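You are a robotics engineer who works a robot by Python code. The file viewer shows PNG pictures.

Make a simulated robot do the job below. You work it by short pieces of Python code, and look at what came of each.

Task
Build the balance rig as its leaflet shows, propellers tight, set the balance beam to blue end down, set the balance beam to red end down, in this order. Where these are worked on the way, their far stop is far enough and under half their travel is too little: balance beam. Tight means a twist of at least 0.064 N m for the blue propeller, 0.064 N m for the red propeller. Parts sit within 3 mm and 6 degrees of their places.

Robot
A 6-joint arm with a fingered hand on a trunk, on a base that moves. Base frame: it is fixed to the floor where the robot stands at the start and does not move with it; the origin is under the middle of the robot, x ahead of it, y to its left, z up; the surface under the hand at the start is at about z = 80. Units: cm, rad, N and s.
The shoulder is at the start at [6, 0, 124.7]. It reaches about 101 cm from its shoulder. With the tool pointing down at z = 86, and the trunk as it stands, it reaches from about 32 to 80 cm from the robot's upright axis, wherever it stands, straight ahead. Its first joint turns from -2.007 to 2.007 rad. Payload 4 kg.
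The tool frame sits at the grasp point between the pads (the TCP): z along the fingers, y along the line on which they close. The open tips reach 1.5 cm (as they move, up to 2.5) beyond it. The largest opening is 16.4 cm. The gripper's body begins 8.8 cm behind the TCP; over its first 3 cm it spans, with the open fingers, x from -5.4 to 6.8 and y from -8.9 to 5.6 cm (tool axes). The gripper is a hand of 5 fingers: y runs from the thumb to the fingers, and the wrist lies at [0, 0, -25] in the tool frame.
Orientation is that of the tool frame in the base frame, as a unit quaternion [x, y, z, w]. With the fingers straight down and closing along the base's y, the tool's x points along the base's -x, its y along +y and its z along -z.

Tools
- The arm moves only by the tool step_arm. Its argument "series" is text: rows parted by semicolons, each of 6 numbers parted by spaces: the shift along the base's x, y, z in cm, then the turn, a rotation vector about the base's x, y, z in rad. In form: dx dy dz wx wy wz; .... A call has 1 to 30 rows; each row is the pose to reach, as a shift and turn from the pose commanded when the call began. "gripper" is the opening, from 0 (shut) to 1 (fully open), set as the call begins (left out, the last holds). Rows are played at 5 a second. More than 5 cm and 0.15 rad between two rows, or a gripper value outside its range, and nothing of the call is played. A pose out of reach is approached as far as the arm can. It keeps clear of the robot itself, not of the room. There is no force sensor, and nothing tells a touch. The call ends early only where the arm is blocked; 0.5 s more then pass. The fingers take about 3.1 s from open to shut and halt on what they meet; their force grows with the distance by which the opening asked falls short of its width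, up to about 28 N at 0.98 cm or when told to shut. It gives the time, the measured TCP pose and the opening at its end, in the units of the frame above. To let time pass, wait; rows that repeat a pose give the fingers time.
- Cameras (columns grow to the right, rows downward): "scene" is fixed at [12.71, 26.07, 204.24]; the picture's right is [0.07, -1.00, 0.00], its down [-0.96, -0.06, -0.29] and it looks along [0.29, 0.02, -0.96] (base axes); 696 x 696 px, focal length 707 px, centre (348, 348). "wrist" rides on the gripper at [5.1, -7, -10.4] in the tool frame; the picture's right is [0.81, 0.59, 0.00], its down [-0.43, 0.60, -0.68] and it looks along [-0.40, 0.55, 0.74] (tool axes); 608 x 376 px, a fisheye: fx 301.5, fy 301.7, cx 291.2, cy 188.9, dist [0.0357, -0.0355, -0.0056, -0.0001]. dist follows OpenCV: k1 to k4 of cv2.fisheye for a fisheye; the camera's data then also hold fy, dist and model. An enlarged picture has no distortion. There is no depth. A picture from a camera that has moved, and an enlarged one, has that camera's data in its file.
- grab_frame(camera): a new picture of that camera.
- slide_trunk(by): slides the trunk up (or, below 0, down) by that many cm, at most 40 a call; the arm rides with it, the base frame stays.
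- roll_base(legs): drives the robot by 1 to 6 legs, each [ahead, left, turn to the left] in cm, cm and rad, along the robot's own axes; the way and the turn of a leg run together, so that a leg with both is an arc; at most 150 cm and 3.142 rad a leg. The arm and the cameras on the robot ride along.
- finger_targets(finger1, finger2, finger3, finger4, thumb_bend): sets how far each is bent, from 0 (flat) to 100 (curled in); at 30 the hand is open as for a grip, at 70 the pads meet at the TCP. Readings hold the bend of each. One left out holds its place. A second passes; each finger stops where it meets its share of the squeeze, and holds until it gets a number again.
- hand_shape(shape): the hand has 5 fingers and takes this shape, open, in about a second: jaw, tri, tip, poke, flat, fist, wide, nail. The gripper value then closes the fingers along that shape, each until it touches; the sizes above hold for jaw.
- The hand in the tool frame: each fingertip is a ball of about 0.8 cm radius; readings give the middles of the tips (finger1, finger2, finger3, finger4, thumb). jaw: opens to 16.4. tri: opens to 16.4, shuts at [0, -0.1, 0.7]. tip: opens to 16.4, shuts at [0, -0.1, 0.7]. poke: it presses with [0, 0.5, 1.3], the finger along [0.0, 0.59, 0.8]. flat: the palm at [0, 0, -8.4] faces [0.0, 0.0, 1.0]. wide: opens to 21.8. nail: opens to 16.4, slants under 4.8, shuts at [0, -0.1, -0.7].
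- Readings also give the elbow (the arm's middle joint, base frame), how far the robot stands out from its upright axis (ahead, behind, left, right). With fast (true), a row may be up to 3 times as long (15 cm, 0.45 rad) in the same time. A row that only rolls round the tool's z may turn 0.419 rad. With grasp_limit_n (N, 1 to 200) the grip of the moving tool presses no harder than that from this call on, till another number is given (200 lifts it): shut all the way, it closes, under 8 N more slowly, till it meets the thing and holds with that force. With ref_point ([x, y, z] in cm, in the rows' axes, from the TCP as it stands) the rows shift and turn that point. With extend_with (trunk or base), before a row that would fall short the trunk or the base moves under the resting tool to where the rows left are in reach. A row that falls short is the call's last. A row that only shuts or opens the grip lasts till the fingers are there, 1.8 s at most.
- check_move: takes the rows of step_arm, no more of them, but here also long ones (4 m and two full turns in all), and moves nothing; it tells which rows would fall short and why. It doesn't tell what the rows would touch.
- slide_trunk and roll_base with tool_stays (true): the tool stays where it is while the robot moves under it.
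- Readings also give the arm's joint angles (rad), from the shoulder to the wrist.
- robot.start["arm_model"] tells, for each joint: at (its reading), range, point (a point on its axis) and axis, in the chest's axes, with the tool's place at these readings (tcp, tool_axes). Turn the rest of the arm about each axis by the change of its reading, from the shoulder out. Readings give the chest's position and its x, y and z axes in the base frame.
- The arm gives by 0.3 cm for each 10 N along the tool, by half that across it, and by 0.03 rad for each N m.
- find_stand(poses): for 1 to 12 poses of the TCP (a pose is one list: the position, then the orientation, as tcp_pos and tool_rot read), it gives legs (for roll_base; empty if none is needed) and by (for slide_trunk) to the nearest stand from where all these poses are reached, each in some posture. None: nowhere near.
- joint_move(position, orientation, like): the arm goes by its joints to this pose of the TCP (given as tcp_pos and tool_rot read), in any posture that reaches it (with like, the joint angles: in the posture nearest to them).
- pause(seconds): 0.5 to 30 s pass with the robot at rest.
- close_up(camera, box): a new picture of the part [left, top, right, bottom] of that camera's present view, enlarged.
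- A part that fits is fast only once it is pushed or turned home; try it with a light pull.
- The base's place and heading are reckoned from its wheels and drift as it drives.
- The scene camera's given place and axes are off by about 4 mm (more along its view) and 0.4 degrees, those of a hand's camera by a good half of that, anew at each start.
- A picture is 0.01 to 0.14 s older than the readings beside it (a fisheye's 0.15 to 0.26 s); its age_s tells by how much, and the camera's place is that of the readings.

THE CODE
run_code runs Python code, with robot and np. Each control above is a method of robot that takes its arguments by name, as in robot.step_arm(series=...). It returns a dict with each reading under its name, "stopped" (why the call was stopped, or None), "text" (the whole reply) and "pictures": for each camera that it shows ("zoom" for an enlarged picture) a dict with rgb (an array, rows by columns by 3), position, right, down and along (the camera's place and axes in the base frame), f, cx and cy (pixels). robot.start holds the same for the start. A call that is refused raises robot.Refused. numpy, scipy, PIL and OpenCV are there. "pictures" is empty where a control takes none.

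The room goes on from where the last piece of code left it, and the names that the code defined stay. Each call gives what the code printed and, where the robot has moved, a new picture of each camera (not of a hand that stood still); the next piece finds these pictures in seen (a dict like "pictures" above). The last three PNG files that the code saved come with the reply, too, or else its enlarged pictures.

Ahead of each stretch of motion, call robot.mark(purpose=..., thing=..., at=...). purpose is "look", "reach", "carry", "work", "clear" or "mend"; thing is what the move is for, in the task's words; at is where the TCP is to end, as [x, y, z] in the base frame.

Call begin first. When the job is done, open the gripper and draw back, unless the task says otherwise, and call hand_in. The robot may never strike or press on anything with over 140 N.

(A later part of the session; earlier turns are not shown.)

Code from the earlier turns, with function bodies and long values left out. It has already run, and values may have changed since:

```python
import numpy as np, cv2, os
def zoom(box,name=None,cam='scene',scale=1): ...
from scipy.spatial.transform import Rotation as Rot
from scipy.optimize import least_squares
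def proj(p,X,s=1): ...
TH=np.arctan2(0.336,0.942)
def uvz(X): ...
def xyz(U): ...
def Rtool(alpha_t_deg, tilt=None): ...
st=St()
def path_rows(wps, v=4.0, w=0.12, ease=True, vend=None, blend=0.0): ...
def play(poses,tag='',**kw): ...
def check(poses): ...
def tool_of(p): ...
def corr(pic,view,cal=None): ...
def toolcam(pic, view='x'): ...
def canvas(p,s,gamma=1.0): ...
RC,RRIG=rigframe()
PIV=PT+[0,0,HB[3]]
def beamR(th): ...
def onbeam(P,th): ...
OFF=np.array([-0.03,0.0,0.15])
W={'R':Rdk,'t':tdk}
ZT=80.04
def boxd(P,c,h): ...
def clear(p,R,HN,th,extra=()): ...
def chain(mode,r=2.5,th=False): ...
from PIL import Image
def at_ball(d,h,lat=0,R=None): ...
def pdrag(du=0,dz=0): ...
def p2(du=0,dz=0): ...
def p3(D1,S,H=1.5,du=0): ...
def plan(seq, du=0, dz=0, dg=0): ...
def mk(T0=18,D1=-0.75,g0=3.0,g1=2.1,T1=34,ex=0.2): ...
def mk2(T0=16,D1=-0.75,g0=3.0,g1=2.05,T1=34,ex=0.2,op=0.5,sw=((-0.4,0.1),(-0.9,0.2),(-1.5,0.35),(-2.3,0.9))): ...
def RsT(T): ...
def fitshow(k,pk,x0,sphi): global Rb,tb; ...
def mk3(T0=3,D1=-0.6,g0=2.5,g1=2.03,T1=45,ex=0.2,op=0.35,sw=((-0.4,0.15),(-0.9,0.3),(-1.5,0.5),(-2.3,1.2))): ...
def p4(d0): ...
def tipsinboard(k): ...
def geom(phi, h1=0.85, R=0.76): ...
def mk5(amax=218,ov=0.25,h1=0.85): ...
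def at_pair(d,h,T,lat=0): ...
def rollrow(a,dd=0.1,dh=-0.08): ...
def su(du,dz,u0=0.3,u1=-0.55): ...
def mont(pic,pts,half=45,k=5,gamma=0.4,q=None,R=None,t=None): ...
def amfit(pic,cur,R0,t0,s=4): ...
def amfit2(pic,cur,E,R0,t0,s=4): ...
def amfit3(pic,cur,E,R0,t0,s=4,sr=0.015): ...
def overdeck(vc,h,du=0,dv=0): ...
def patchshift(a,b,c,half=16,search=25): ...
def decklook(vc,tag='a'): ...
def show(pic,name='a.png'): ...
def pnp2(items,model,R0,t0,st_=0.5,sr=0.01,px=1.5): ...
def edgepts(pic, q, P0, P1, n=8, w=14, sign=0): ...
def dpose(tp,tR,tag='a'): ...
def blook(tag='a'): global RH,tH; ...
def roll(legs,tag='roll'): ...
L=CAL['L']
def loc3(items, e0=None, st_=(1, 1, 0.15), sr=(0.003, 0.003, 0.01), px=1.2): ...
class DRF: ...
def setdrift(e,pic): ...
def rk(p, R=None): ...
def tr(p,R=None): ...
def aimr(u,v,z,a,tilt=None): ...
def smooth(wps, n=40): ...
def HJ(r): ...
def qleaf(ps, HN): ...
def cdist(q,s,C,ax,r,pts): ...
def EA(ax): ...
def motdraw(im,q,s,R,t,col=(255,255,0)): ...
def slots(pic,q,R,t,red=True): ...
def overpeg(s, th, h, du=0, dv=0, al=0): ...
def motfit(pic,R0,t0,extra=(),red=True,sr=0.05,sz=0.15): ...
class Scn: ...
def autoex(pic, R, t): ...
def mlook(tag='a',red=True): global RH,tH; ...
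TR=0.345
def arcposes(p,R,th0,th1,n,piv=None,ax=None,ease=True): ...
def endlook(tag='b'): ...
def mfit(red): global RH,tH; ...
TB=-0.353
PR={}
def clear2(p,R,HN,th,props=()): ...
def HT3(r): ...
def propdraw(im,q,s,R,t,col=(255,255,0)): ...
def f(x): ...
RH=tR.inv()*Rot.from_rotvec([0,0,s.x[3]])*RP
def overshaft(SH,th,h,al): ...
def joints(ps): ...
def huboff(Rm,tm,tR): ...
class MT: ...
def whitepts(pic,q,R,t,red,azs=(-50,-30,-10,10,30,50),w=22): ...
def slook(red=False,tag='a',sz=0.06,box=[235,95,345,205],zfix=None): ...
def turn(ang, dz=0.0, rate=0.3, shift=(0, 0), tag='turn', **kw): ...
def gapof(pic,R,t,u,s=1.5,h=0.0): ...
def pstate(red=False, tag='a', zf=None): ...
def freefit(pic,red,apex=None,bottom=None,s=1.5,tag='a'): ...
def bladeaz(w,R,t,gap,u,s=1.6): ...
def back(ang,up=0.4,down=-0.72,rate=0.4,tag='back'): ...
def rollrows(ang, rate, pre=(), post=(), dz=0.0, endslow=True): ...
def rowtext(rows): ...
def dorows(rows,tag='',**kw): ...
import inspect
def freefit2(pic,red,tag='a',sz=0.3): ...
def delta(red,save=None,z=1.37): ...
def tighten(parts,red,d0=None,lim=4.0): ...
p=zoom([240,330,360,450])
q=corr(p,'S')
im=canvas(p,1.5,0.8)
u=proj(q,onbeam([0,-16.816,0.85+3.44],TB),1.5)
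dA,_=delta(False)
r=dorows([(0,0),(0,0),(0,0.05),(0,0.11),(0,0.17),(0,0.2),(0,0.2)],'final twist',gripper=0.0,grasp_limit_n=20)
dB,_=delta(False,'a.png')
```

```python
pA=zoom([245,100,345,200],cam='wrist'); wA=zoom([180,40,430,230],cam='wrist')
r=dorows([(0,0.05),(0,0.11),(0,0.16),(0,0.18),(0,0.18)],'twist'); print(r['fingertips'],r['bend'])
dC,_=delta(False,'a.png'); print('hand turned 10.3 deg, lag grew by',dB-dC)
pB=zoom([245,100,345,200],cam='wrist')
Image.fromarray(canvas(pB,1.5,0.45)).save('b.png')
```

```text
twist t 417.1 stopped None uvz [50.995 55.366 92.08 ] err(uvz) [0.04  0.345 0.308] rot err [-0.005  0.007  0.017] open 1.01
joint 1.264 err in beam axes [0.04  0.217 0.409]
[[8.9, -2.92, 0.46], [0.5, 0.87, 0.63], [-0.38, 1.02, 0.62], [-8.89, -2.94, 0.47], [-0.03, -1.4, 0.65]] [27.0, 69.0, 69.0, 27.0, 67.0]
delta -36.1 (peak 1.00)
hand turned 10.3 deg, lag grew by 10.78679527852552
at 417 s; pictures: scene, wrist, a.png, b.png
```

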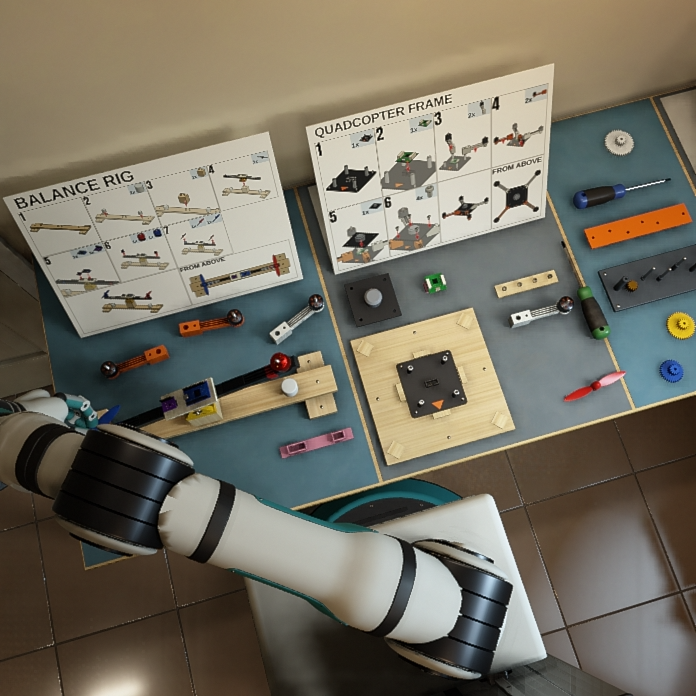

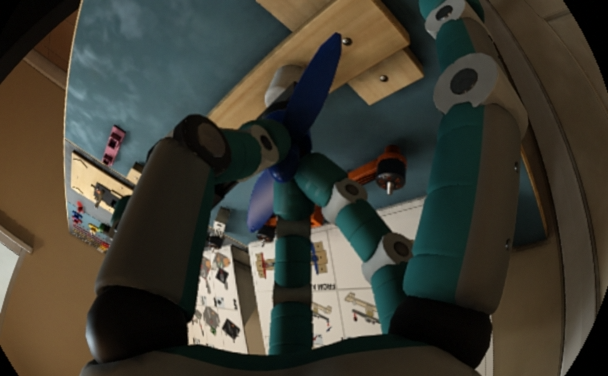

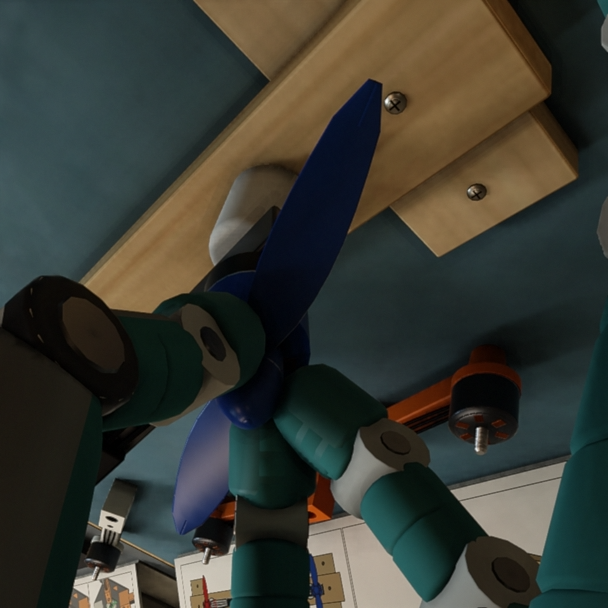

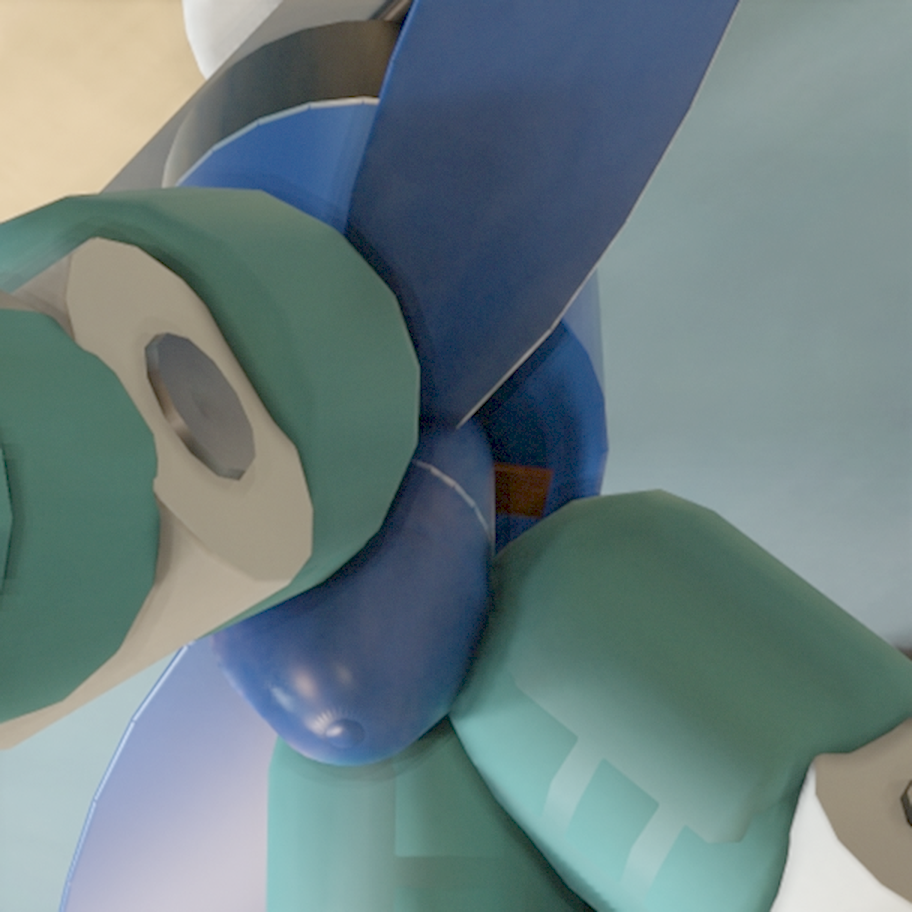

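```python
def alpha_of(R):
    y=uvz(R.apply([0,1.,0])); return np.degrees(np.arctan2(y[1],y[0]))
print('alpha now',alpha_of(st.R),uvz(st.p), 'joint7',st.last['joint angles'][-1])
def presspose(y,th,al,top=0.85,follow=1.0,x=0.0,push=0.0):
    Rt=beamR(th*follow)*RRIG.inv()*Rtool(al); return onbeam([x,y,top-push],th)-Rt.apply([0,0,1.5]),Rt
for follow in(0,0.5,1):
  for al in(0,45,90,135,180,-45,-90,-135):
    print(follow,al,[clear2(*presspose(-11.8,th,al,follow=follow,push=-1.0),HT3(1.0),th,props=(1,)) for th in(TB,0,TR)])
```

```text
alpha now -11.468737428219018 [50.955 55.021 91.772] joint7 1.264
0 0 [(0.3, 'beam', 'f3'), (0.6, 'beam', 'f2'), (0.3, 'beam', 'f2')]
0 45 [(-0.1, 'mots', 'th'), (0.6, 'beam', 'f2'), (0.2, 'beam', 'f2')]
0 90 [(-1.0, 'mots', 'th'), (0.3, 'mots', 'th'), (0.2, 'beam', 'f2')]
0 135 [(-0.1, 'mots', 'th'), (0.6, 'beam', 'f3'), (0.2, 'beam', 'f3')]
0 180 [(0.3, 'beam', 'f2'), (0.6, 'beam', 'f2'), (0.3, 'beam', 'f3')]
0 -45 [(-1.0, 'mots', 'f3'), (-0.5, 'mots', 'f3'), (0.3, 'beam', 'th')]
0 -90 [(-0.4, 'mots', 'f2'), (0.2, 'mots', 'f2'), (0.2, 'beam', 'th')]
0 -135 [(-1.0, 'mots', 'f2'), (-0.5, 'mots', 'f2'), (0.3, 'beam', 'th')]
0.5 0 [(0.5, 'beam', 'f3'), (0.6, 'beam', 'f2'), (0.5, 'beam', 'f2')]
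0.5 45 [(0.4, 'mots', 'th'), (0.6, 'beam', 'f2'), (0.4, 'beam', 'f2')]
0.5 90 [(-0.5, 'mots', 'th'), (0.3, 'mots', 'th'), (0.4, 'beam', 'f2')]
0.5 135 [(0.4, 'mots', 'th'), (0.6, 'beam', 'f3'), (0.4, 'beam', 'f3')]
0.5 180 [(0.5, 'beam', 'f2'), (0.6, 'beam', 'f2'), (0.5, 'beam', 'f3')]
0.5 -45 [(-1.0, 'mots', 'f3'), (-0.5, 'mots', 'f3'), (0.3, 'mots', 'f3')]
0.5 -90 [(-0.2, 'mots', 'f2'), (0.2, 'mots', 'f2'), (0.4, 'beam', 'th')]
0.5 -135 [(-1.0, 'mots', 'f2'), (-0.5, 'mots', 'f2'), (0.3, 'mots', 'f2')]
1 0 [(0.6, 'beam', 'f3'), (0.6, 'beam', 'f2'), (0.6, 'beam', 'f3')]
1 45 [(0.6, 'beam', 'f2'), (0.6, 'beam', 'f2'), (0.6, 'beam', 'f2')]
1 90 [(0.3, 'mots', 'th'), (0.3, 'mots', 'th'), (0.3, 'mots', 'th')]
1 135 [(0.6, 'beam', 'f3'), (0.6, 'beam', 'f3'), (0.6, 'beam', 'f3')]
1 180 [(0.6, 'beam', 'f2'), (0.6, 'beam', 'f2'), (0.6, 'beam', 'f2')]
1 -45 [(-0.5, 'mots', 'f3'), (-0.5, 'mots', 'f3'), (-0.5, 'mots', 'f3')]
1 -90 [(0.2, 'mots', 'f2'), (0.2, 'mots', 'f2'), (0.2, 'mots', 'f2')]
1 -135 [(-0.5, 'mots', 'f2'), (-0.5, 'mots', 'f2'), (-0.5, 'mots', 'f2')]
at 417 s; pictures: none, as the robot has not moved
```

```python
def clear3(p,R,HN,th,blades=(),skip=('beam',)):
    c=clear(p,R,HN,th); H,nm=HN; B=beamR(th).inv().apply(R.apply(H[:,:3])+p-PIV)
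    D=[('mot',np.min([np.hypot(np.maximum(np.hypot(B[:,0],B[:,1]-s*16.8)-1.4,0),np.maximum(np.abs(B[:,2]-2.2)-1.4,0)) for s in(1,-1)],0)),
       ('hub',np.min([np.hypot(np.maximum(np.hypot(B[:,0],B[:,1]-s*16.8)-(0.75 if s in[b[0] for b in blades] else 0.2),0),np.maximum(np.abs(B[:,2]-3.9)-(1.9 if s in[b[0] for b in blades] else 0.4),0)) for s in(1,-1)],0)),
       ('boards',boxd(B,(0,0,3.3),(1.4,4.5,0.75))),('esc',np.minimum(boxd(B,(0,7.75,1.0),(0.8,1.75,0.3)),boxd(B,(0,-7.75,1.0),(0.8,1.75,0.3))))]
    for s,az in blades:
        Bb=Rot.from_rotvec([0,0,-np.radians(az)]).apply(B-[0,s*16.8,0]); D.append(('blade',boxd(Bb,(0,0,4.05),(6.4,0.7,0.4))))
    for n,d in D:
        d=d-H[:,3]; c[n]=min(c.get(n,(99,'')),(round(float(d.min()),1),nm[int(d.argmin())]))
    return sorted([(v[0],k,v[1]) for k,v in c.items() if k not in skip])[:3]
def pairpose(y,th,al,r,follow=1.0,top=0.85,lift=0.0):
    # the middle of f2 and f3 rests on the bar at y
    Rt=beamR(th*follow)*RRIG.inv()*Rtool(al); n=beamR(th).apply([0,0,1.])
    return onbeam([0,y,top],th)+n*(0.8+lift)-Rt.apply([0,r*0.81,0.7]),Rt
print(chain('pad',1.5),chain('flat'))
for follow in(0.5,0.8,1):
  for y in(-11.5,-11,-10.5):
    print(follow,y)
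    for th in(TB,TR): print('    ',th,clear3(*pairpose(y,th,0,1.3,follow),HT3(1.3),th,blades=((1,114),)))
```

```text
[(4.5, -8.9, 1.15), (5.2299999999999995, -3.75, 1.1), (3.35, -0.55, 0.9), (1.5, 0.68, 0.85)] [(4.5, -8.9, 1.15), (8.3, -5.4, 1.1), (10.8, -3.1, 0.9), (11.8, -1.1, 0.85)]
0.5 -11.5
     -0.353 [(0.5, 'esc', 'f2'), (1.0, 'mot', 'f3'), (2.1, 'hub', 'f3')]
     0.345 [(0.1, 'esc', 'f2'), (1.7, 'boards', 'f1'), (1.7, 'deck', 'f1')]
0.5 -11
     -0.353 [(0.1, 'esc', 'f2'), (1.3, 'mot', 'f3'), (2.4, 'hub', 'f3')]
     0.345 [(-0.2, 'esc', 'f2'), (1.7, 'boards', 'f1'), (1.7, 'deck', 'f1')]
0.5 -10.5
     -0.353 [(-0.3, 'esc', 'f2'), (1.7, 'mot', 'f3'), (2.7, 'boards', 'f1')]
     0.345 [(-0.5, 'esc', 'f2'), (1.7, 'boards', 'f1'), (1.7, 'deck', 'f1')]
0.8 -11.5
     -0.353 [(0.4, 'esc', 'f2'), (1.2, 'mot', 'f3'), (2.3, 'hub', 'f3')]
     0.345 [(0.2, 'esc', 'f2'), (1.5, 'mot', 'f3'), (1.9, 'deck', 'f1')]
0.8 -11
     -0.353 [(0.0, 'esc', 'f2'), (1.6, 'mot', 'f3'), (2.4, 'boards', 'f1')]
     0.345 [(-0.1, 'esc', 'f2'), (1.9, 'deck', 'f1'), (1.9, 'mot', 'f3')]
0.8 -10.5
     -0.353 [(-0.4, 'esc', 'f2'), (2.0, 'mot', 'f3'), (2.4, 'boards', 'f1')]
     0.345 [(-0.5, 'esc', 'f2'), (1.9, 'deck', 'f1'), (2.1, 'boards', 'f1')]
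1 -11.5
     -0.353 [(0.3, 'esc', 'f2'), (1.3, 'mot', 'f3'), (2.1, 'deck', 'f1')]
     0.345 [(0.3, 'esc', 'f2'), (1.3, 'mot', 'f3'), (2.1, 'deck', 'f1')]
1 -11
     -0.353 [(-0.0, 'esc', 'f2'), (1.8, 'mot', 'f3'), (2.1, 'deck', 'f1')]
     0.345 [(-0.0, 'esc', 'f2'), (1.8, 'mot', 'f3'), (2.1, 'deck', 'f1')]
1 -10.5
     -0.353 [(-0.4, 'esc', 'f2'), (2.1, 'deck', 'f1'), (2.2, 'mot', 'f3')]
     0.345 [(-0.4, 'esc', 'f2'), (2.1, 'deck', 'f1'), (2.2, 'mot', 'f3')]
at 417 s; pictures: none, as the robot has not moved
```

```python
def fixp(p,R): return rk(p-xyz([0,0.08,0.15]),R)
def pp_(y,th,lift,follow=1.0,al=0,r=1.45): return fixp(*pairpose(y,th,al,r,follow,lift=lift))
nB=W['R'].apply([0,0,1.]); p0,R0=st.p.copy(),st.R
pre=[(p0+nB*z,R0*Rot.from_rotvec([0,0,a])) for z,a in((0,0),(0.2,-0.02),(0.6,-0.08),(1.2,-0.16))]
sv=(st.p,st.R); st.p,st.R=pre[-1]
hov=pp_(-11.7,TB,2.0)
wps=[pp_(16.0,TB,7.0),pp_(0,TB,7.0),pp_(-11.7,TB,7.0),hov]
ps=pre+path_rows(smooth(wps),4.0,0.12); st.p,st.R=sv
print(len(ps),check(ps))
for p,R in ps[3:]: print(uvz(p).round(1),clear3(*tr(p,R),HT3(2.4),TB,blades=((1,114),)))
arc=[pp_(-11.7,TB+(TR-TB)*s,-0.3) for s in np.linspace(0,1,8)]
print(joints(ps+arc)[[0,5,10,len(ps)-1,len(ps)+3,-1]].round(2)); print(check(ps+arc))
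```

```text
15 every row is in reach
fingertips at the last pose, as now bent (base frame): [[31.7, 49.8, 96.9], [37.9, 43.6, 99.7], [38.3, 42.9, 100.0], [37.3, 34.1, 103.1], [35.9, 42.4, 99.9]]
[51.  55.4 92.9] [(0.7, 'hub', 'th'), (0.8, 'blade', 'f3'), (1.8, 'mot', 'th')]
[50.4 55.1 94.1] [(0.7, 'hub', 'f2'), (1.8, 'blade', 'f3'), (2.6, 'mot', 'f2')]
[49.8 53.1 95.9] [(1.9, 'hub', 'f2'), (2.8, 'blade', 'f2'), (3.7, 'mot', 'f2')]
[49.6 49.9 97.5] [(3.2, 'blade', 'f2'), (4.6, 'hub', 'f2'), (5.1, 'boards', 'f3')]
[49.6 46.7 98.7] [(3.6, 'boards', 'f3'), (4.3, 'blade', 'f2'), (4.7, 'sock', 'f3')]
[49.6 43.4 99.9] [(3.6, 'boards', 'f3'), (4.6, 'sock', 'f3'), (5.4, 'deck', 'f3')]
[ 49.6  40.1 101.2] [(3.6, 'boards', 'f3'), (4.6, 'sock', 'f3'), (5.4, 'deck', 'f3')]
[ 49.6  36.8 102.4] [(3.6, 'boards', 'f2'), (4.6, 'sock', 'f2'), (5.4, 'deck', 'f2')]
[ 49.6  33.5 103.4] [(3.8, 'boards', 'f2'), (5.0, 'sock', 'f2'), (5.5, 'deck', 'f2')]
[ 49.5  30.1 103. ] [(3.8, 'mot', 'f3'), (4.3, 'hub', 'f3'), (4.5, 'boards', 'f2')]
[ 49.5  28.5 101.3] [(1.8, 'mot', 'f3'), (2.6, 'esc', 'f2'), (2.6, 'hub', 'f3')]
[ 49.5  28.  100.3] [(1.3, 'mot', 'f3'), (1.5, 'esc', 'f2'), (2.3, 'hub', 'f3')]
[[-0.94  1.02  0.    1.3  -0.23  1.12  1.28]
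 [-0.93  0.88  0.    1.43 -0.23  1.12  1.07]
 [-0.74  0.5   0.    1.93 -0.31  0.98  0.95]
 [-0.59  0.43  0.    2.11 -0.39  0.84  0.9 ]
 [-0.4   0.45  0.    2.25 -0.11  0.46  0.5 ]
 [-0.15  0.59  0.    2.29  1.06  0.4  -0.86]]
every row is in reach
fingertips at the last pose, as now bent (base frame): [[32.3, 48.0, 92.8], [38.6, 41.9, 89.9], [38.9, 41.2, 89.6], [38.0, 32.3, 86.8], [36.5, 40.7, 89.7]]
at 417 s; pictures: scene, wrist
```

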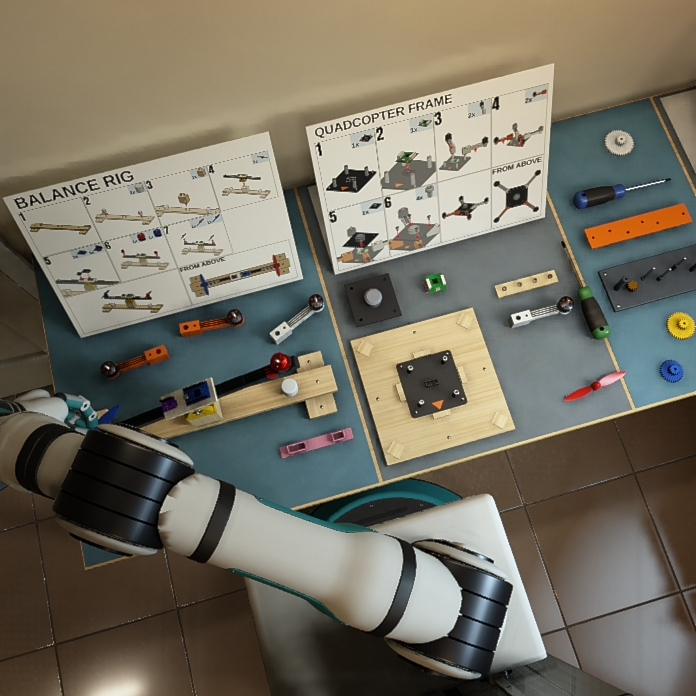

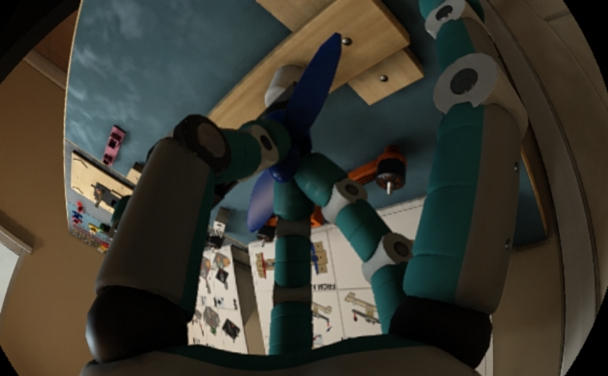

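```python
sv=(st.p,st.R); st.p,st.R=pre[-1]
wps=[(p0+nB*4.0,pre[-1][1]),pp_(10,TB,7.0),pp_(-3,TB,7.0),pp_(-11.7,TB,7.0),hov]
ps=pre+path_rows(smooth(wps),4.0,0.12); st.p,st.R=sv
print([clear3(*tr(p,R),HT3(2.4),TB,blades=((1,114),))[0] for p,R in ps[3:]])
robot.mark(purpose='clear',thing='blue propeller',at=[float(x) for x in p0+nB*4.0])
robot.mark(purpose='reach',thing='balance beam',at=[float(x) for x in hov[0]])
r=play(ps,'to red side',gripper=0.2)
p=zoom([0,340,160,500],'a.png')
w=zoom([150,0,450,260],'b.png',cam='wrist')
```

```text
[(0.7, 'hub', 'th'), (1.4, 'hub', 'f2'), (2.4, 'hub', 'f2'), (3.3, 'blade', 'f2'), (3.7, 'boards', 'f3'), (3.6, 'boards', 'f3'), (3.6, 'boards', 'f3'), (3.6, 'boards', 'f2'), (3.9, 'boards', 'f2'), (3.8, 'mot', 'f3'), (1.8, 'mot', 'f3'), (1.3, 'mot', 'f3')]
to red side t 421.7 stopped None uvz [ 49.295  28.039 100.43 ] err(uvz) [-0.239  0.067  0.145] rot err [-0.004  0.004  0.004] open 3.25
at 422 s; pictures: scene, wrist, a.png, b.png
```

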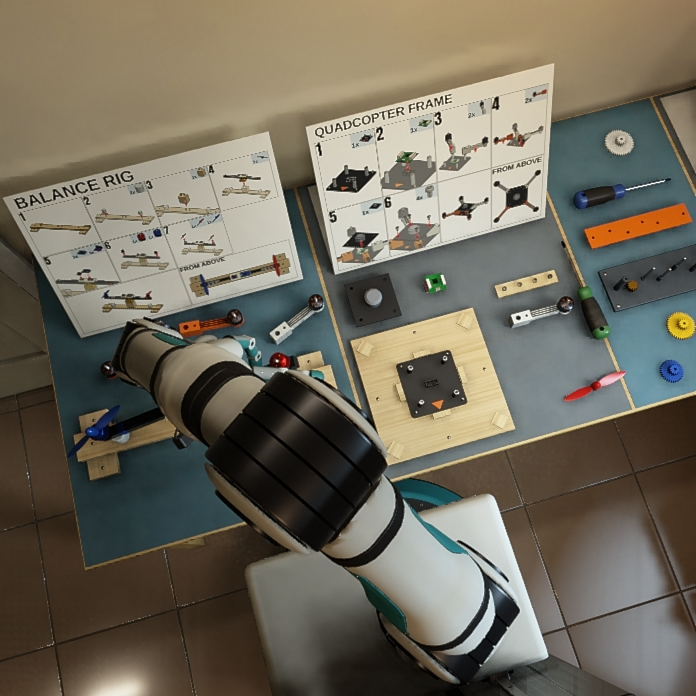

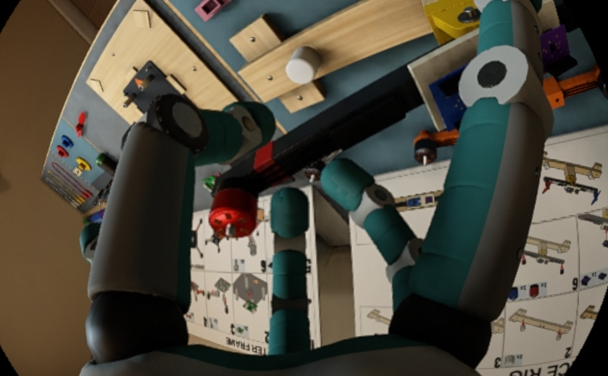

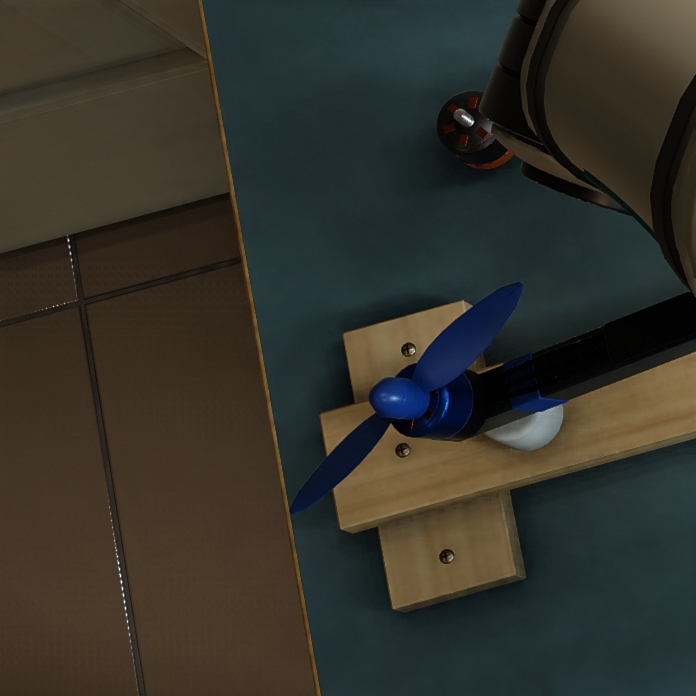

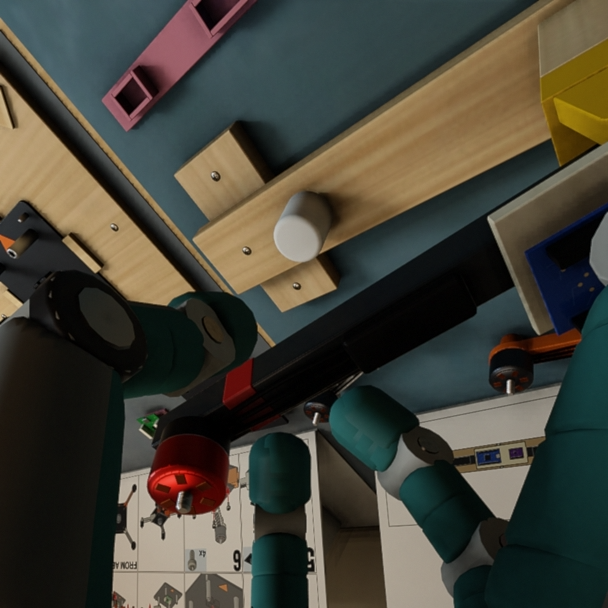

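```python
q=toolcam(w); tp,tR=tool_of(w); tpt,tRt=tr(np.array(st.last['tcp_pos']),Rot.from_quat(st.last['tool_rot']))
sh=tRt.inv().apply(onbeam([0,-16.816,0.85+3.44],TB)-tpt); print('shaft px',proj(q,sh),'seen about (183,508)')
e=np.linalg.norm(proj(q,sh)-[183,508])
if e<25:
    robot.mark(purpose='work',thing='balance beam',at=[float(x) for x in pp_(-11.7,TR,-0.3)[0]])
    s=np.linspace(0,1,13)[1:]; s=0.45*s+0.55*(1-np.cos(np.pi*s))/2
    ps=[pp_(-11.7,TB,1.6),pp_(-11.7,TB,0.9),pp_(-11.7,TB,0.25)]+[pp_(-11.7,TB+(TR-TB)*a,-0.15) for a in s]+[pp_(-11.7,TR,-0.3)]
    r=play(ps,'red down',gripper=0.08)
    w=zoom([150,0,450,260],'b.png',cam='wrist')
```

```text
shaft px [183.684 503.475] seen about (183,508)
red down t 425.4 stopped None uvz [49.746 25.701 90.73 ] err(uvz) [ 0.22  -0.042  0.598] rot err [-0.007 -0.001  0.004] open 1.38
at 425 s; pictures: scene, wrist, b.png
```

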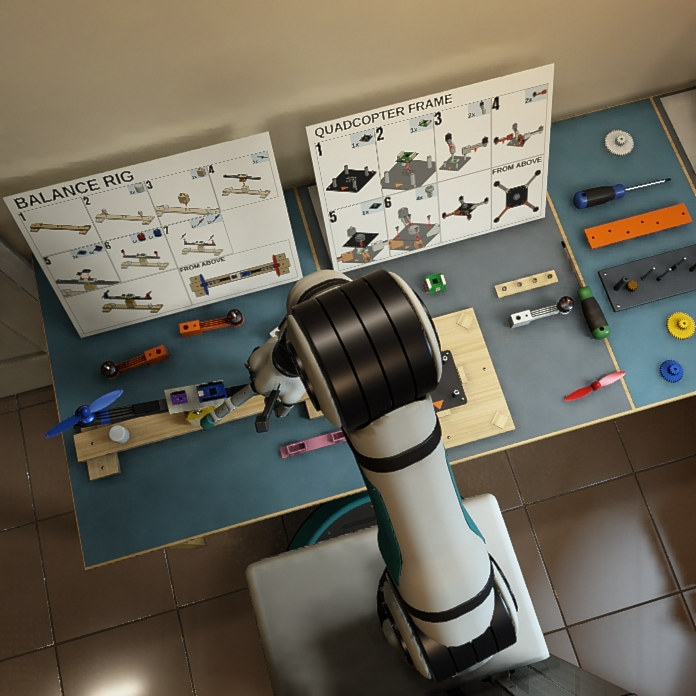

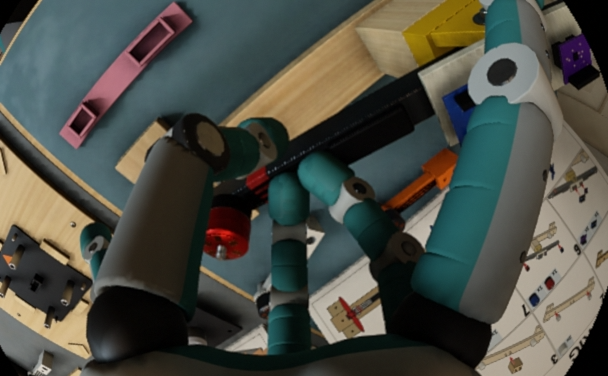

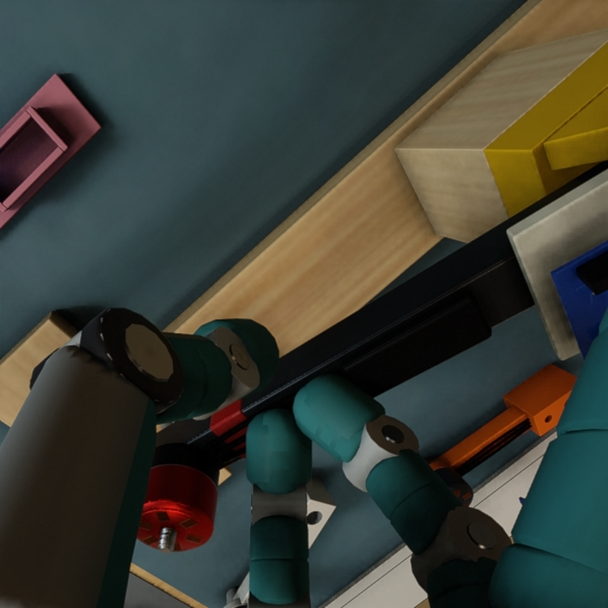

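```python
robot.mark(purpose='clear',thing='balance beam',at=[float(x) for x in pp_(-11.7,TR,3.0)[0]])
r=play([pp_(-11.7,TR,z) for z in(0.3,1.2,2.2,2.8,3.0)],'lift')
def beamth(end=1,h=0.85+2.735+0.05+2.18,px=None,pic=None,s=1.0):
    q=corr(pic,'S'); return least_squares(lambda x:proj(q,onbeam([x[1],end*16.816,h],x[0]),s)-px,[0.0,0.0]).x
p=zoom([30,360,150,480]); q=corr(p,'S'); im=canvas(p,1.3,0.8)
u=proj(q,onbeam([0,16.816,0.85+2.735+0.05+2.18],TR),1.3); cv2.circle(im,(int(u[0]),int(u[1])),5,(0,255,0),1); Image.fromarray(im).save('a.png')
p2=zoom([545,335,645,435]); q=corr(p2,'S'); im=canvas(p2,1.3,0.8)
P,az=PR['red']; Rr=Rot.from_rotvec([0,0,TH+np.radians(az)-np.pi/2]); propdraw(im,q,1.3,Rr,np.r_[P[:2],ZT],(0,255,0)); Image.fromarray(im).save('b.png')
print(uvz(P))
```

```text
lift t 426.8 stopped None uvz [49.468 24.654 93.27 ] err(uvz) [-0.054  0.027  0.032] rot err [-0.002  0.     0.007] open 1.27
[ 36.805 -30.15   80.54 ]
at 427 s; pictures: scene, wrist, a.png, b.png
```

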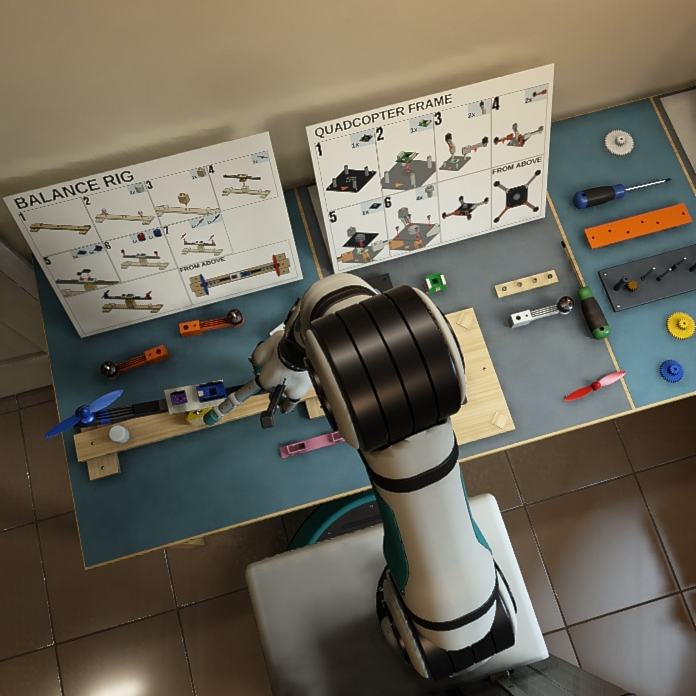

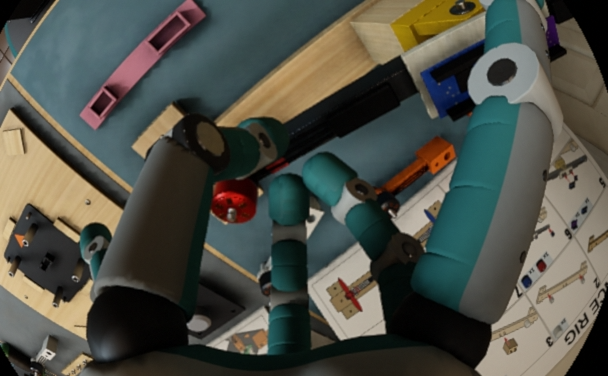

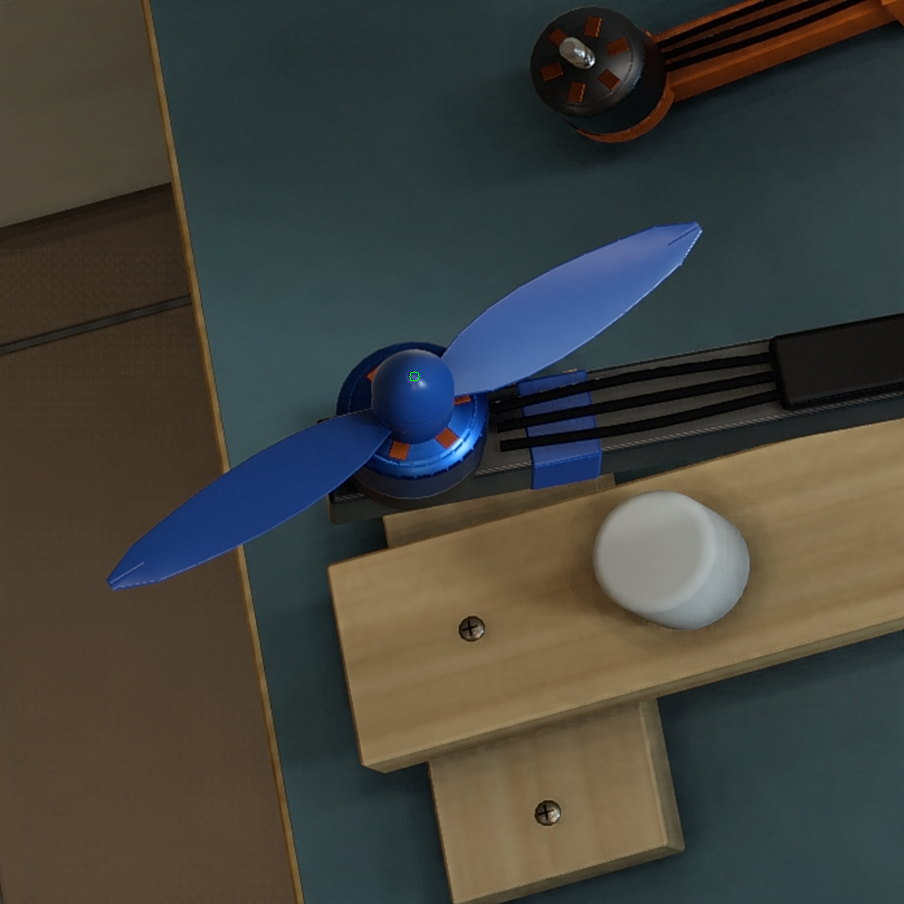

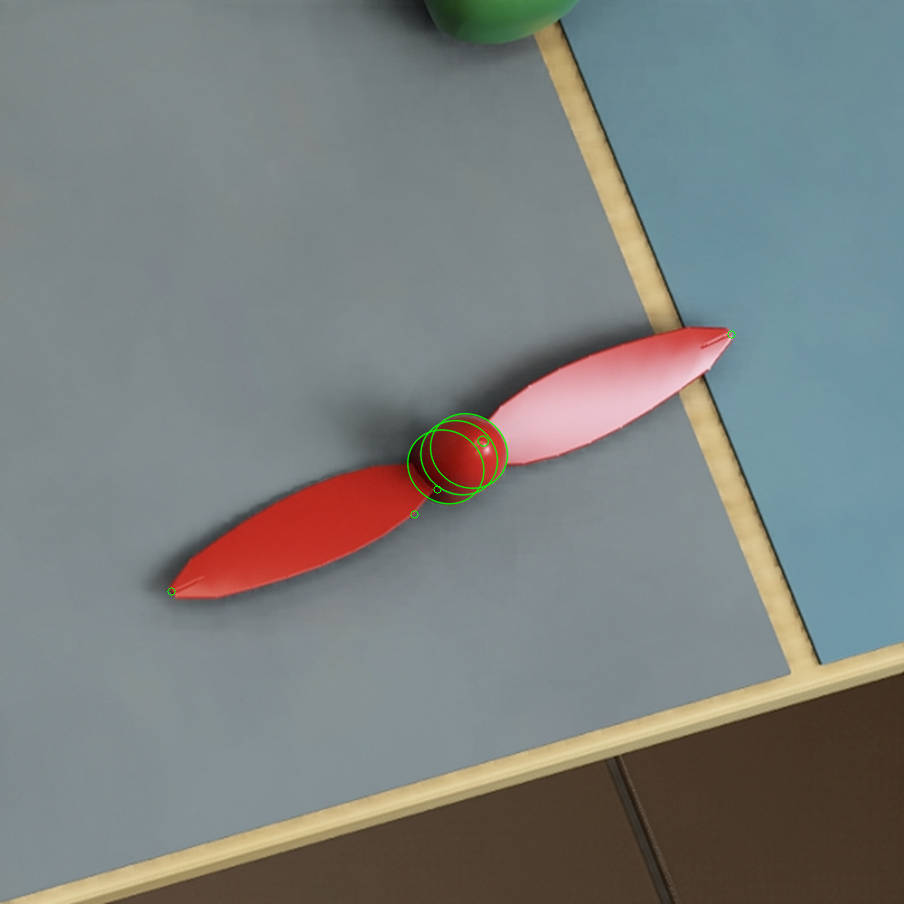

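```python
p=zoom([155,195,245,285],'a.png',scale=1.4)
p=zoom([170,235,300,325],'b.png',scale=1.4)
```

```text
at 427 s; pictures: a.png, b.png
```

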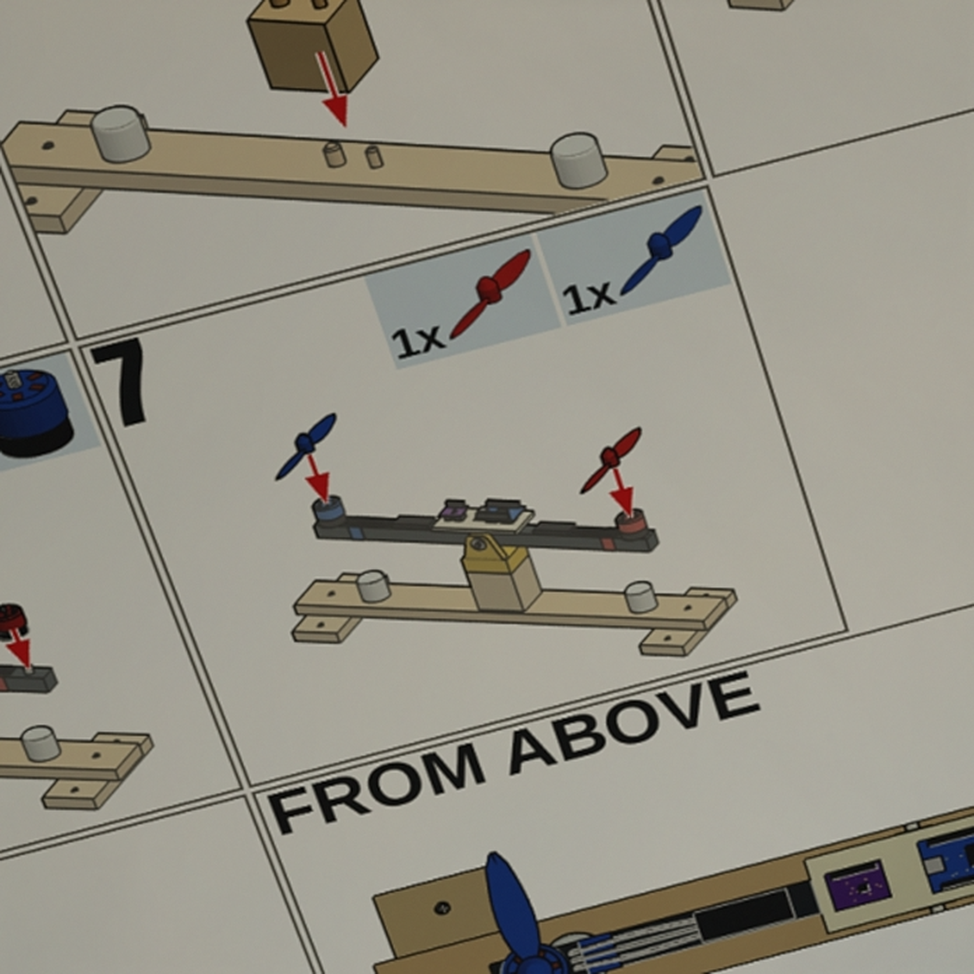

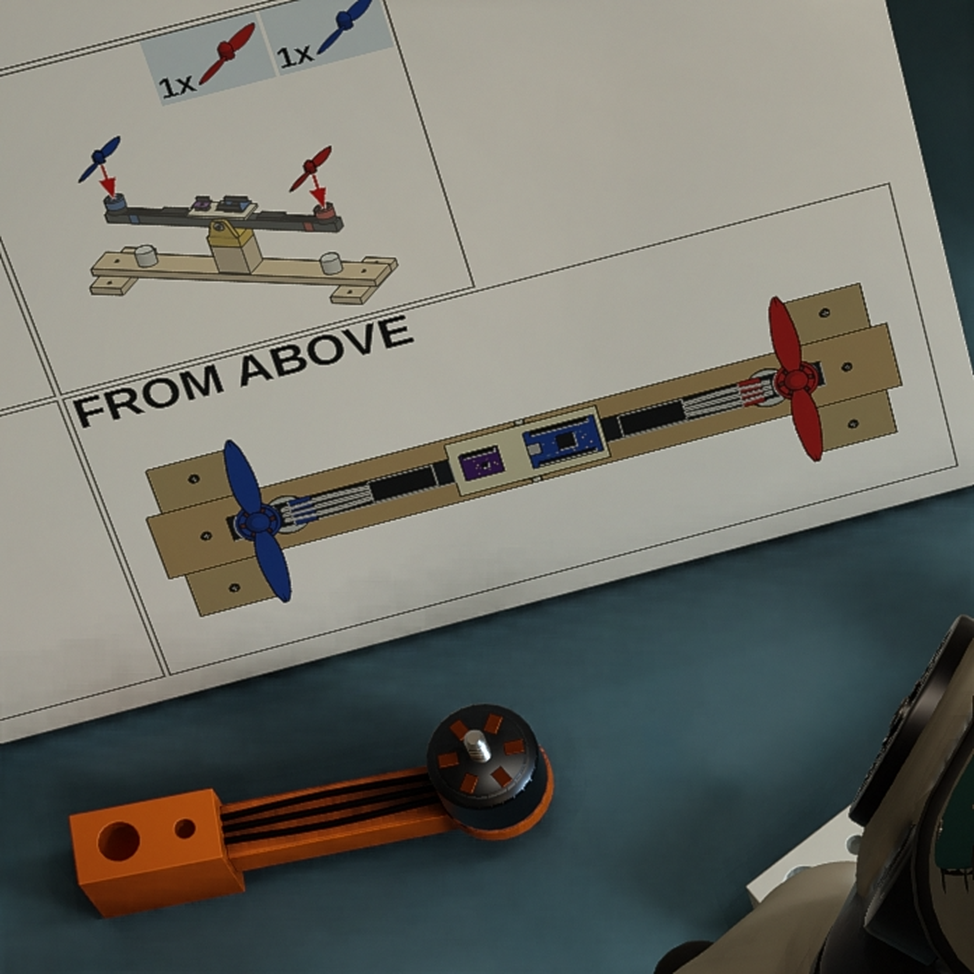

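```python
for tag,p,R,r in st.log[-46:-4]:
    x=W['R'].inv().apply(R.apply([1.,0,0])); print(tag,r['time'],'j7',r['joint angles'][-1],'tool x az in beam %.1f'%np.degrees(np.arctan2(x[1],x[0])),'cmd',uvz(p).round(2),'err',W['R'].inv().apply(np.array(r['tcp_pos'])-p).round(2),r['opening'])
x=RH.apply([0,1.,0]); print('blade in tool at pickup',np.degrees(np.arctan2(x[1],x[0])))
```

```text
press 316.6 j7 1.052 tool x az in beam 89.6 cmd [50.9  53.95 88.76] err [-0.05 -0.01  1.19] 2.45
ease 317.3 j7 1.052 tool x az in beam 89.6 cmd [50.9  54.27 89.63] err [-0.   -0.01  0.36] 2.45
rise 320.4 j7 1.044 tool x az in beam 89.6 cmd [50.9  55.97 94.33] err [-0.12 -0.01  0.22] 5.4
tri 321.3 j7 1.044 tool x az in beam 89.6 cmd [50.9  55.97 94.33] err [-0.14  0.03  0.21] 15.88
hover 327.1 j7 -1.131 tool x az in beam 102.1 cmd [ 41.82 -27.57  85.85] err [-0.04  0.14  0.33] 3.59
down 328.6 j7 -1.131 tool x az in beam 102.1 cmd [ 41.93 -27.68  81.8 ] err [ 0.25 -0.01  0.3 ] 3.02
centre 329.2 j7 -1.136 tool x az in beam 102.1 cmd [ 41.68 -27.68  81.68] err [0.04 0.06 0.3 ] 3.1
close 331.8 j7 -1.134 tool x az in beam 102.1 cmd [ 41.68 -27.68  81.68] err [0.06 0.05 0.31] 1.07
carry 336.5 j7 -1.799 tool x az in beam -160.4 cmd [ 46.76  16.59 110.01] err [ 0.26  0.03 -0.1 ] 1.07
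carry 340.7 j7 -2.688 tool x az in beam -55.4 cmd [50.86 56.01 94.2 ] err [-0.16  0.31 -0.09] 1.06
lower 341.8 j7 -2.69 tool x az in beam -55.4 cmd [50.96 55.17 92.96] err [0.01 0.16 0.02] 1.06
on 343.0 j7 -2.69 tool x az in beam -55.4 cmd [51.   55.03 92.16] err [-0.11  0.16  0.36] 1.06
on 343.8 j7 -2.688 tool x az in beam -55.4 cmd [50.95 55.02 91.85] err [0.   0.18 0.38] 1.06
turn 345.6 j7 -1.19 tool x az in beam -141.3 cmd [50.95 54.99 91.69] err [-0.05  0.17  0.52] 0.99
turn 347.8 j7 0.806 tool x az in beam 104.1 cmd [50.95 54.98 91.67] err [-0.02  0.04  0.53] 1.1
turn 349.9 j7 2.838 tool x az in beam -12.2 cmd [50.95 54.97 91.63] err [-0.17  0.01  0.48] 1.16
push 350.4 j7 2.84 tool x az in beam -12.2 cmd [50.95 54.88 91.39] err [-0.16  0.03  0.71] 1.16
ease 351.1 j7 2.84 tool x az in beam -12.2 cmd [50.95 55.03 91.79] err [-0.18  0.03  0.34] 1.12
let go 353.6 j7 2.836 tool x az in beam -12.2 cmd [50.95 55.37 92.73] err [-0.01  0.01  0.13] 3.98
back 358.3 j7 -2.878 tool x az in beam -44.5 cmd [50.95 55.12 92.05] err [-0.1   0.02  0.23] 3.98
grip 361.0 j7 -2.88 tool x az in beam -44.5 cmd [50.95 55.12 92.05] err [-0.22  0.16  0.16] 1.08
turn 363.9 j7 -0.019 tool x az in beam 152.2 cmd [50.95 55.06 91.86] err [-0.06  0.04  0.34] 1.09
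turn 366.5 j7 2.834 tool x az in beam -11.6 cmd [50.95 55.04 91.82] err [-0.1   0.    0.19] 1.09
let go 369.2 j7 2.824 tool x az in beam -11.6 cmd [50.95 55.5  93.08] err [0.06 0.02 0.15] 4.03
back 372.8 j7 -1.285 tool x az in beam -135.6 cmd [50.95 55.09 91.96] err [-0.12 -0.06  0.38] 3.22
grip 374.5 j7 -1.285 tool x az in beam -135.6 cmd [50.95 55.09 91.96] err [-0.08 -0.05  0.36] 0.81
turn 377.8 j7 2.806 tool x az in beam -10.5 cmd [50.95 55.02 91.76] err [-0.1  -0.01  0.47] 0.87
let go 380.6 j7 2.808 tool x az in beam -10.5 cmd [50.95 55.48 93.03] err [-0.09  0.05  0.11] 3.97
back 384.9 j7 -2.906 tool x az in beam -42.8 cmd [50.95 55.05 91.85] err [-0.14  0.08  0.27] 3.32
grip 386.9 j7 -2.906 tool x az in beam -42.8 cmd [50.95 55.05 91.85] err [ 0.08 -0.01  0.15] 1.14
turn 391.2 j7 2.813 tool x az in beam -10.5 cmd [50.95 54.99 91.69] err [0.04 0.03 0.29] 1.14
let go 393.9 j7 2.806 tool x az in beam -10.5 cmd [50.95 55.46 92.96] err [-0.01  0.01  0.2 ] 3.82
back 397.4 j7 -0.864 tool x az in beam -159.6 cmd [50.95 55.03 91.78] err [-0.05  0.15  0.22] 3.39
grip 399.3 j7 -0.864 tool x az in beam -159.6 cmd [50.95 55.03 91.78] err [-0.07  0.22  0.19] 1.14
turn 401.5 j7 1.536 tool x az in beam 62.9 cmd [50.95 55.02 91.76] err [-0.17 -0.06  0.19] 1.15
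turn 402.8 j7 2.18 tool x az in beam 26.2 cmd [50.95 55.01 91.75] err [-0.17  0.13  0.23] 1.12
turn 404.2 j7 2.813 tool x az in beam -10.5 cmd [50.95 55.01 91.74] err [-0.18  0.12  0.23] 1.19
let go 407.2 j7 2.806 tool x az in beam -10.5 cmd [50.95 55.48 93.01] err [-0.05 -0.06  0.12] 3.94
back 410.5 j7 -0.377 tool x az in beam 172.3 cmd [50.95 55.03 91.79] err [0.02 0.08 0.05] 3.18
grip 412.0 j7 -0.377 tool x az in beam 172.3 cmd [50.95 55.03 91.79] err [0.02 0.12 0.05] 1.06
turn 413.7 j7 0.888 tool x az in beam 99.5 cmd [50.95 55.02 91.77] err [ 0.14 -0.34  0.07] 0.97
final twist 415.6 j7 1.094 tool x az in beam 88.1 cmd [50.95 55.02 91.77] err [ 0.1  -0.21  0.1 ] 0.93
blade in tool at pickup 10.595522096230221
at 427 s; pictures: none, as the robot has not moved
```

```python
print([ (j['range']) for j in robot.start['arm_model']['joints']] if 'joints' in robot.start['arm_model'] else robot.start['arm_model'])
Pu=uvz(PR['red'][0]); az=PR['red'][1]; AL=az-90+20
hov=aimr(Pu[0],Pu[1],86.0,AL)
wps=[pp_(-11.7,TR,8.0),aimr(46,8,101,8),aimr(40,-18,96,AL),aimr(Pu[0],Pu[1],92,AL),hov]
ps=path_rows(smooth(wps),4.5,0.13); print(len(ps),check(ps))
for (p,R),j in zip(ps,joints(ps)): print(uvz(p).round(1),j.round(2),clear3(*tr(p,R),HT3(2.6),TR,blades=((1,114),),skip=())[0])
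print(OFF)
```

```text
{'at': [0.18396, 0.20298, 0.0, 1.99753, -0.00017, 0.94108, -1.75458], 'range': [[-1.95477, 1.95477], [-0.31416, 2.70526], [0.0, 0.0], [0.03491, 2.56563], [-2.86234, 2.86234], [-1.41372, 1.41372], [-3.00197, 3.00197]], 'point': [[5.87, -0.07, -9.96], [5.86, -0.07, 0.04], [7.95, -0.47, 10.41], [16.57, -2.09, 33.82], [29.11, -4.42, 29.36], [50.96, -8.48, 13.19], [50.97, -8.47, 6.19]], 'axis': [[0.0011, 0.0006, -1.0], [0.1829, 0.9831, 0.0008], [0.0, 0.0, 0.0], [0.1829, 0.9831, 0.0008], [0.7952, -0.1475, -0.5881], [0.1829, 0.9831, 0.0007], [0.0012, 0.0005, -1.0]], 'slides': [False, False, False, False, False, False, False], 'tcp': [50.99, -8.46, -11.81], 'tool_axes': [[-1.0, 0.0, -0.0012], [0.0, 1.0, 0.0005], [0.0012, 0.0005, -1.0]]}
17 every row is in reach
fingertips at the last pose, as now bent (base frame): [[33.8, -11.1, 87.1], [44.8, -14.4, 85.3], [46.1, -15.6, 85.3], [50.6, -26.0, 87.0], [43.7, -17.0, 85.3]]
[49.5 23.9 94.8] [-0.1   0.45  0.    2.33  0.85  0.46 -0.68] (2.4, 'mot', 'f3')
[49.1 21.5 97.1] [-0.03  0.37  0.    2.36  0.75  0.52 -0.64] (4.4, 'hub', 'f3')
[48.5 18.4 98.6] [-0.01  0.3   0.    2.38  0.53  0.52 -0.49] (6.7, 'hub', 'f3')
[47.6 14.4 99.6] [ 0.03  0.24  0.    2.41  0.3   0.52 -0.37] (8.6, 'hub', 'f2')
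[46.6 10.3 99.9] [ 0.09  0.21  0.    2.43  0.13  0.51 -0.31] (11.1, 'hub', 'f2')
[45.7  6.1 99.8] [ 0.17  0.19  0.    2.45  0.    0.49 -0.31] (13.7, 'mot', 'f1')
[44.7  2.  99.5] [ 0.3   0.21  0.    2.45  0.    0.48 -0.51] (16.1, 'mot', 'f1')
[43.8 -2.1 98.9] [ 0.42  0.23  0.    2.44  0.    0.47 -0.69] (19.2, 'mot', 'f1')
[42.8 -6.2 98.1] [ 0.54  0.28  0.    2.41  0.    0.46 -0.87] (22.6, 'plank', 'f2')
[ 41.8 -10.3  97.3] [ 0.65  0.33  0.    2.36  0.    0.45 -1.04] (25.3, 'plank', 'f2')
[ 40.8 -14.3  96.4] [ 0.75  0.38  0.    2.3   0.    0.46 -1.21] (28.3, 'plank', 'f2')
[ 39.8 -18.4  95.5] [ 0.84  0.45  0.    2.23  0.    0.46 -1.33] (31.5, 'plank', 'f2')
[ 38.8 -22.4  94.4] [ 0.92  0.52  0.    2.15  0.    0.48 -1.41] (34.9, 'plank', 'f2')
[ 37.8 -26.2  92.9] [ 0.99  0.59  0.    2.06  0.    0.49 -1.48] (38.0, 'plank', 'f2')
[ 37.  -29.2  90. ] [ 1.04  0.7   0.    1.98  0.    0.47 -1.53] (39.9, 'plank', 'f2')
[ 36.8 -30.   87.3] [ 1.06  0.77  0.    1.93  0.    0.44 -1.54] (40.1, 'plank', 'f2')
[ 36.8 -30.1  85.9] [ 1.06  0.81  0.    1.92  0.    0.42 -1.55] (40.0, 'plank', 'f2')
[-0.03  0.    0.15]
at 427 s; pictures: scene, wrist
```

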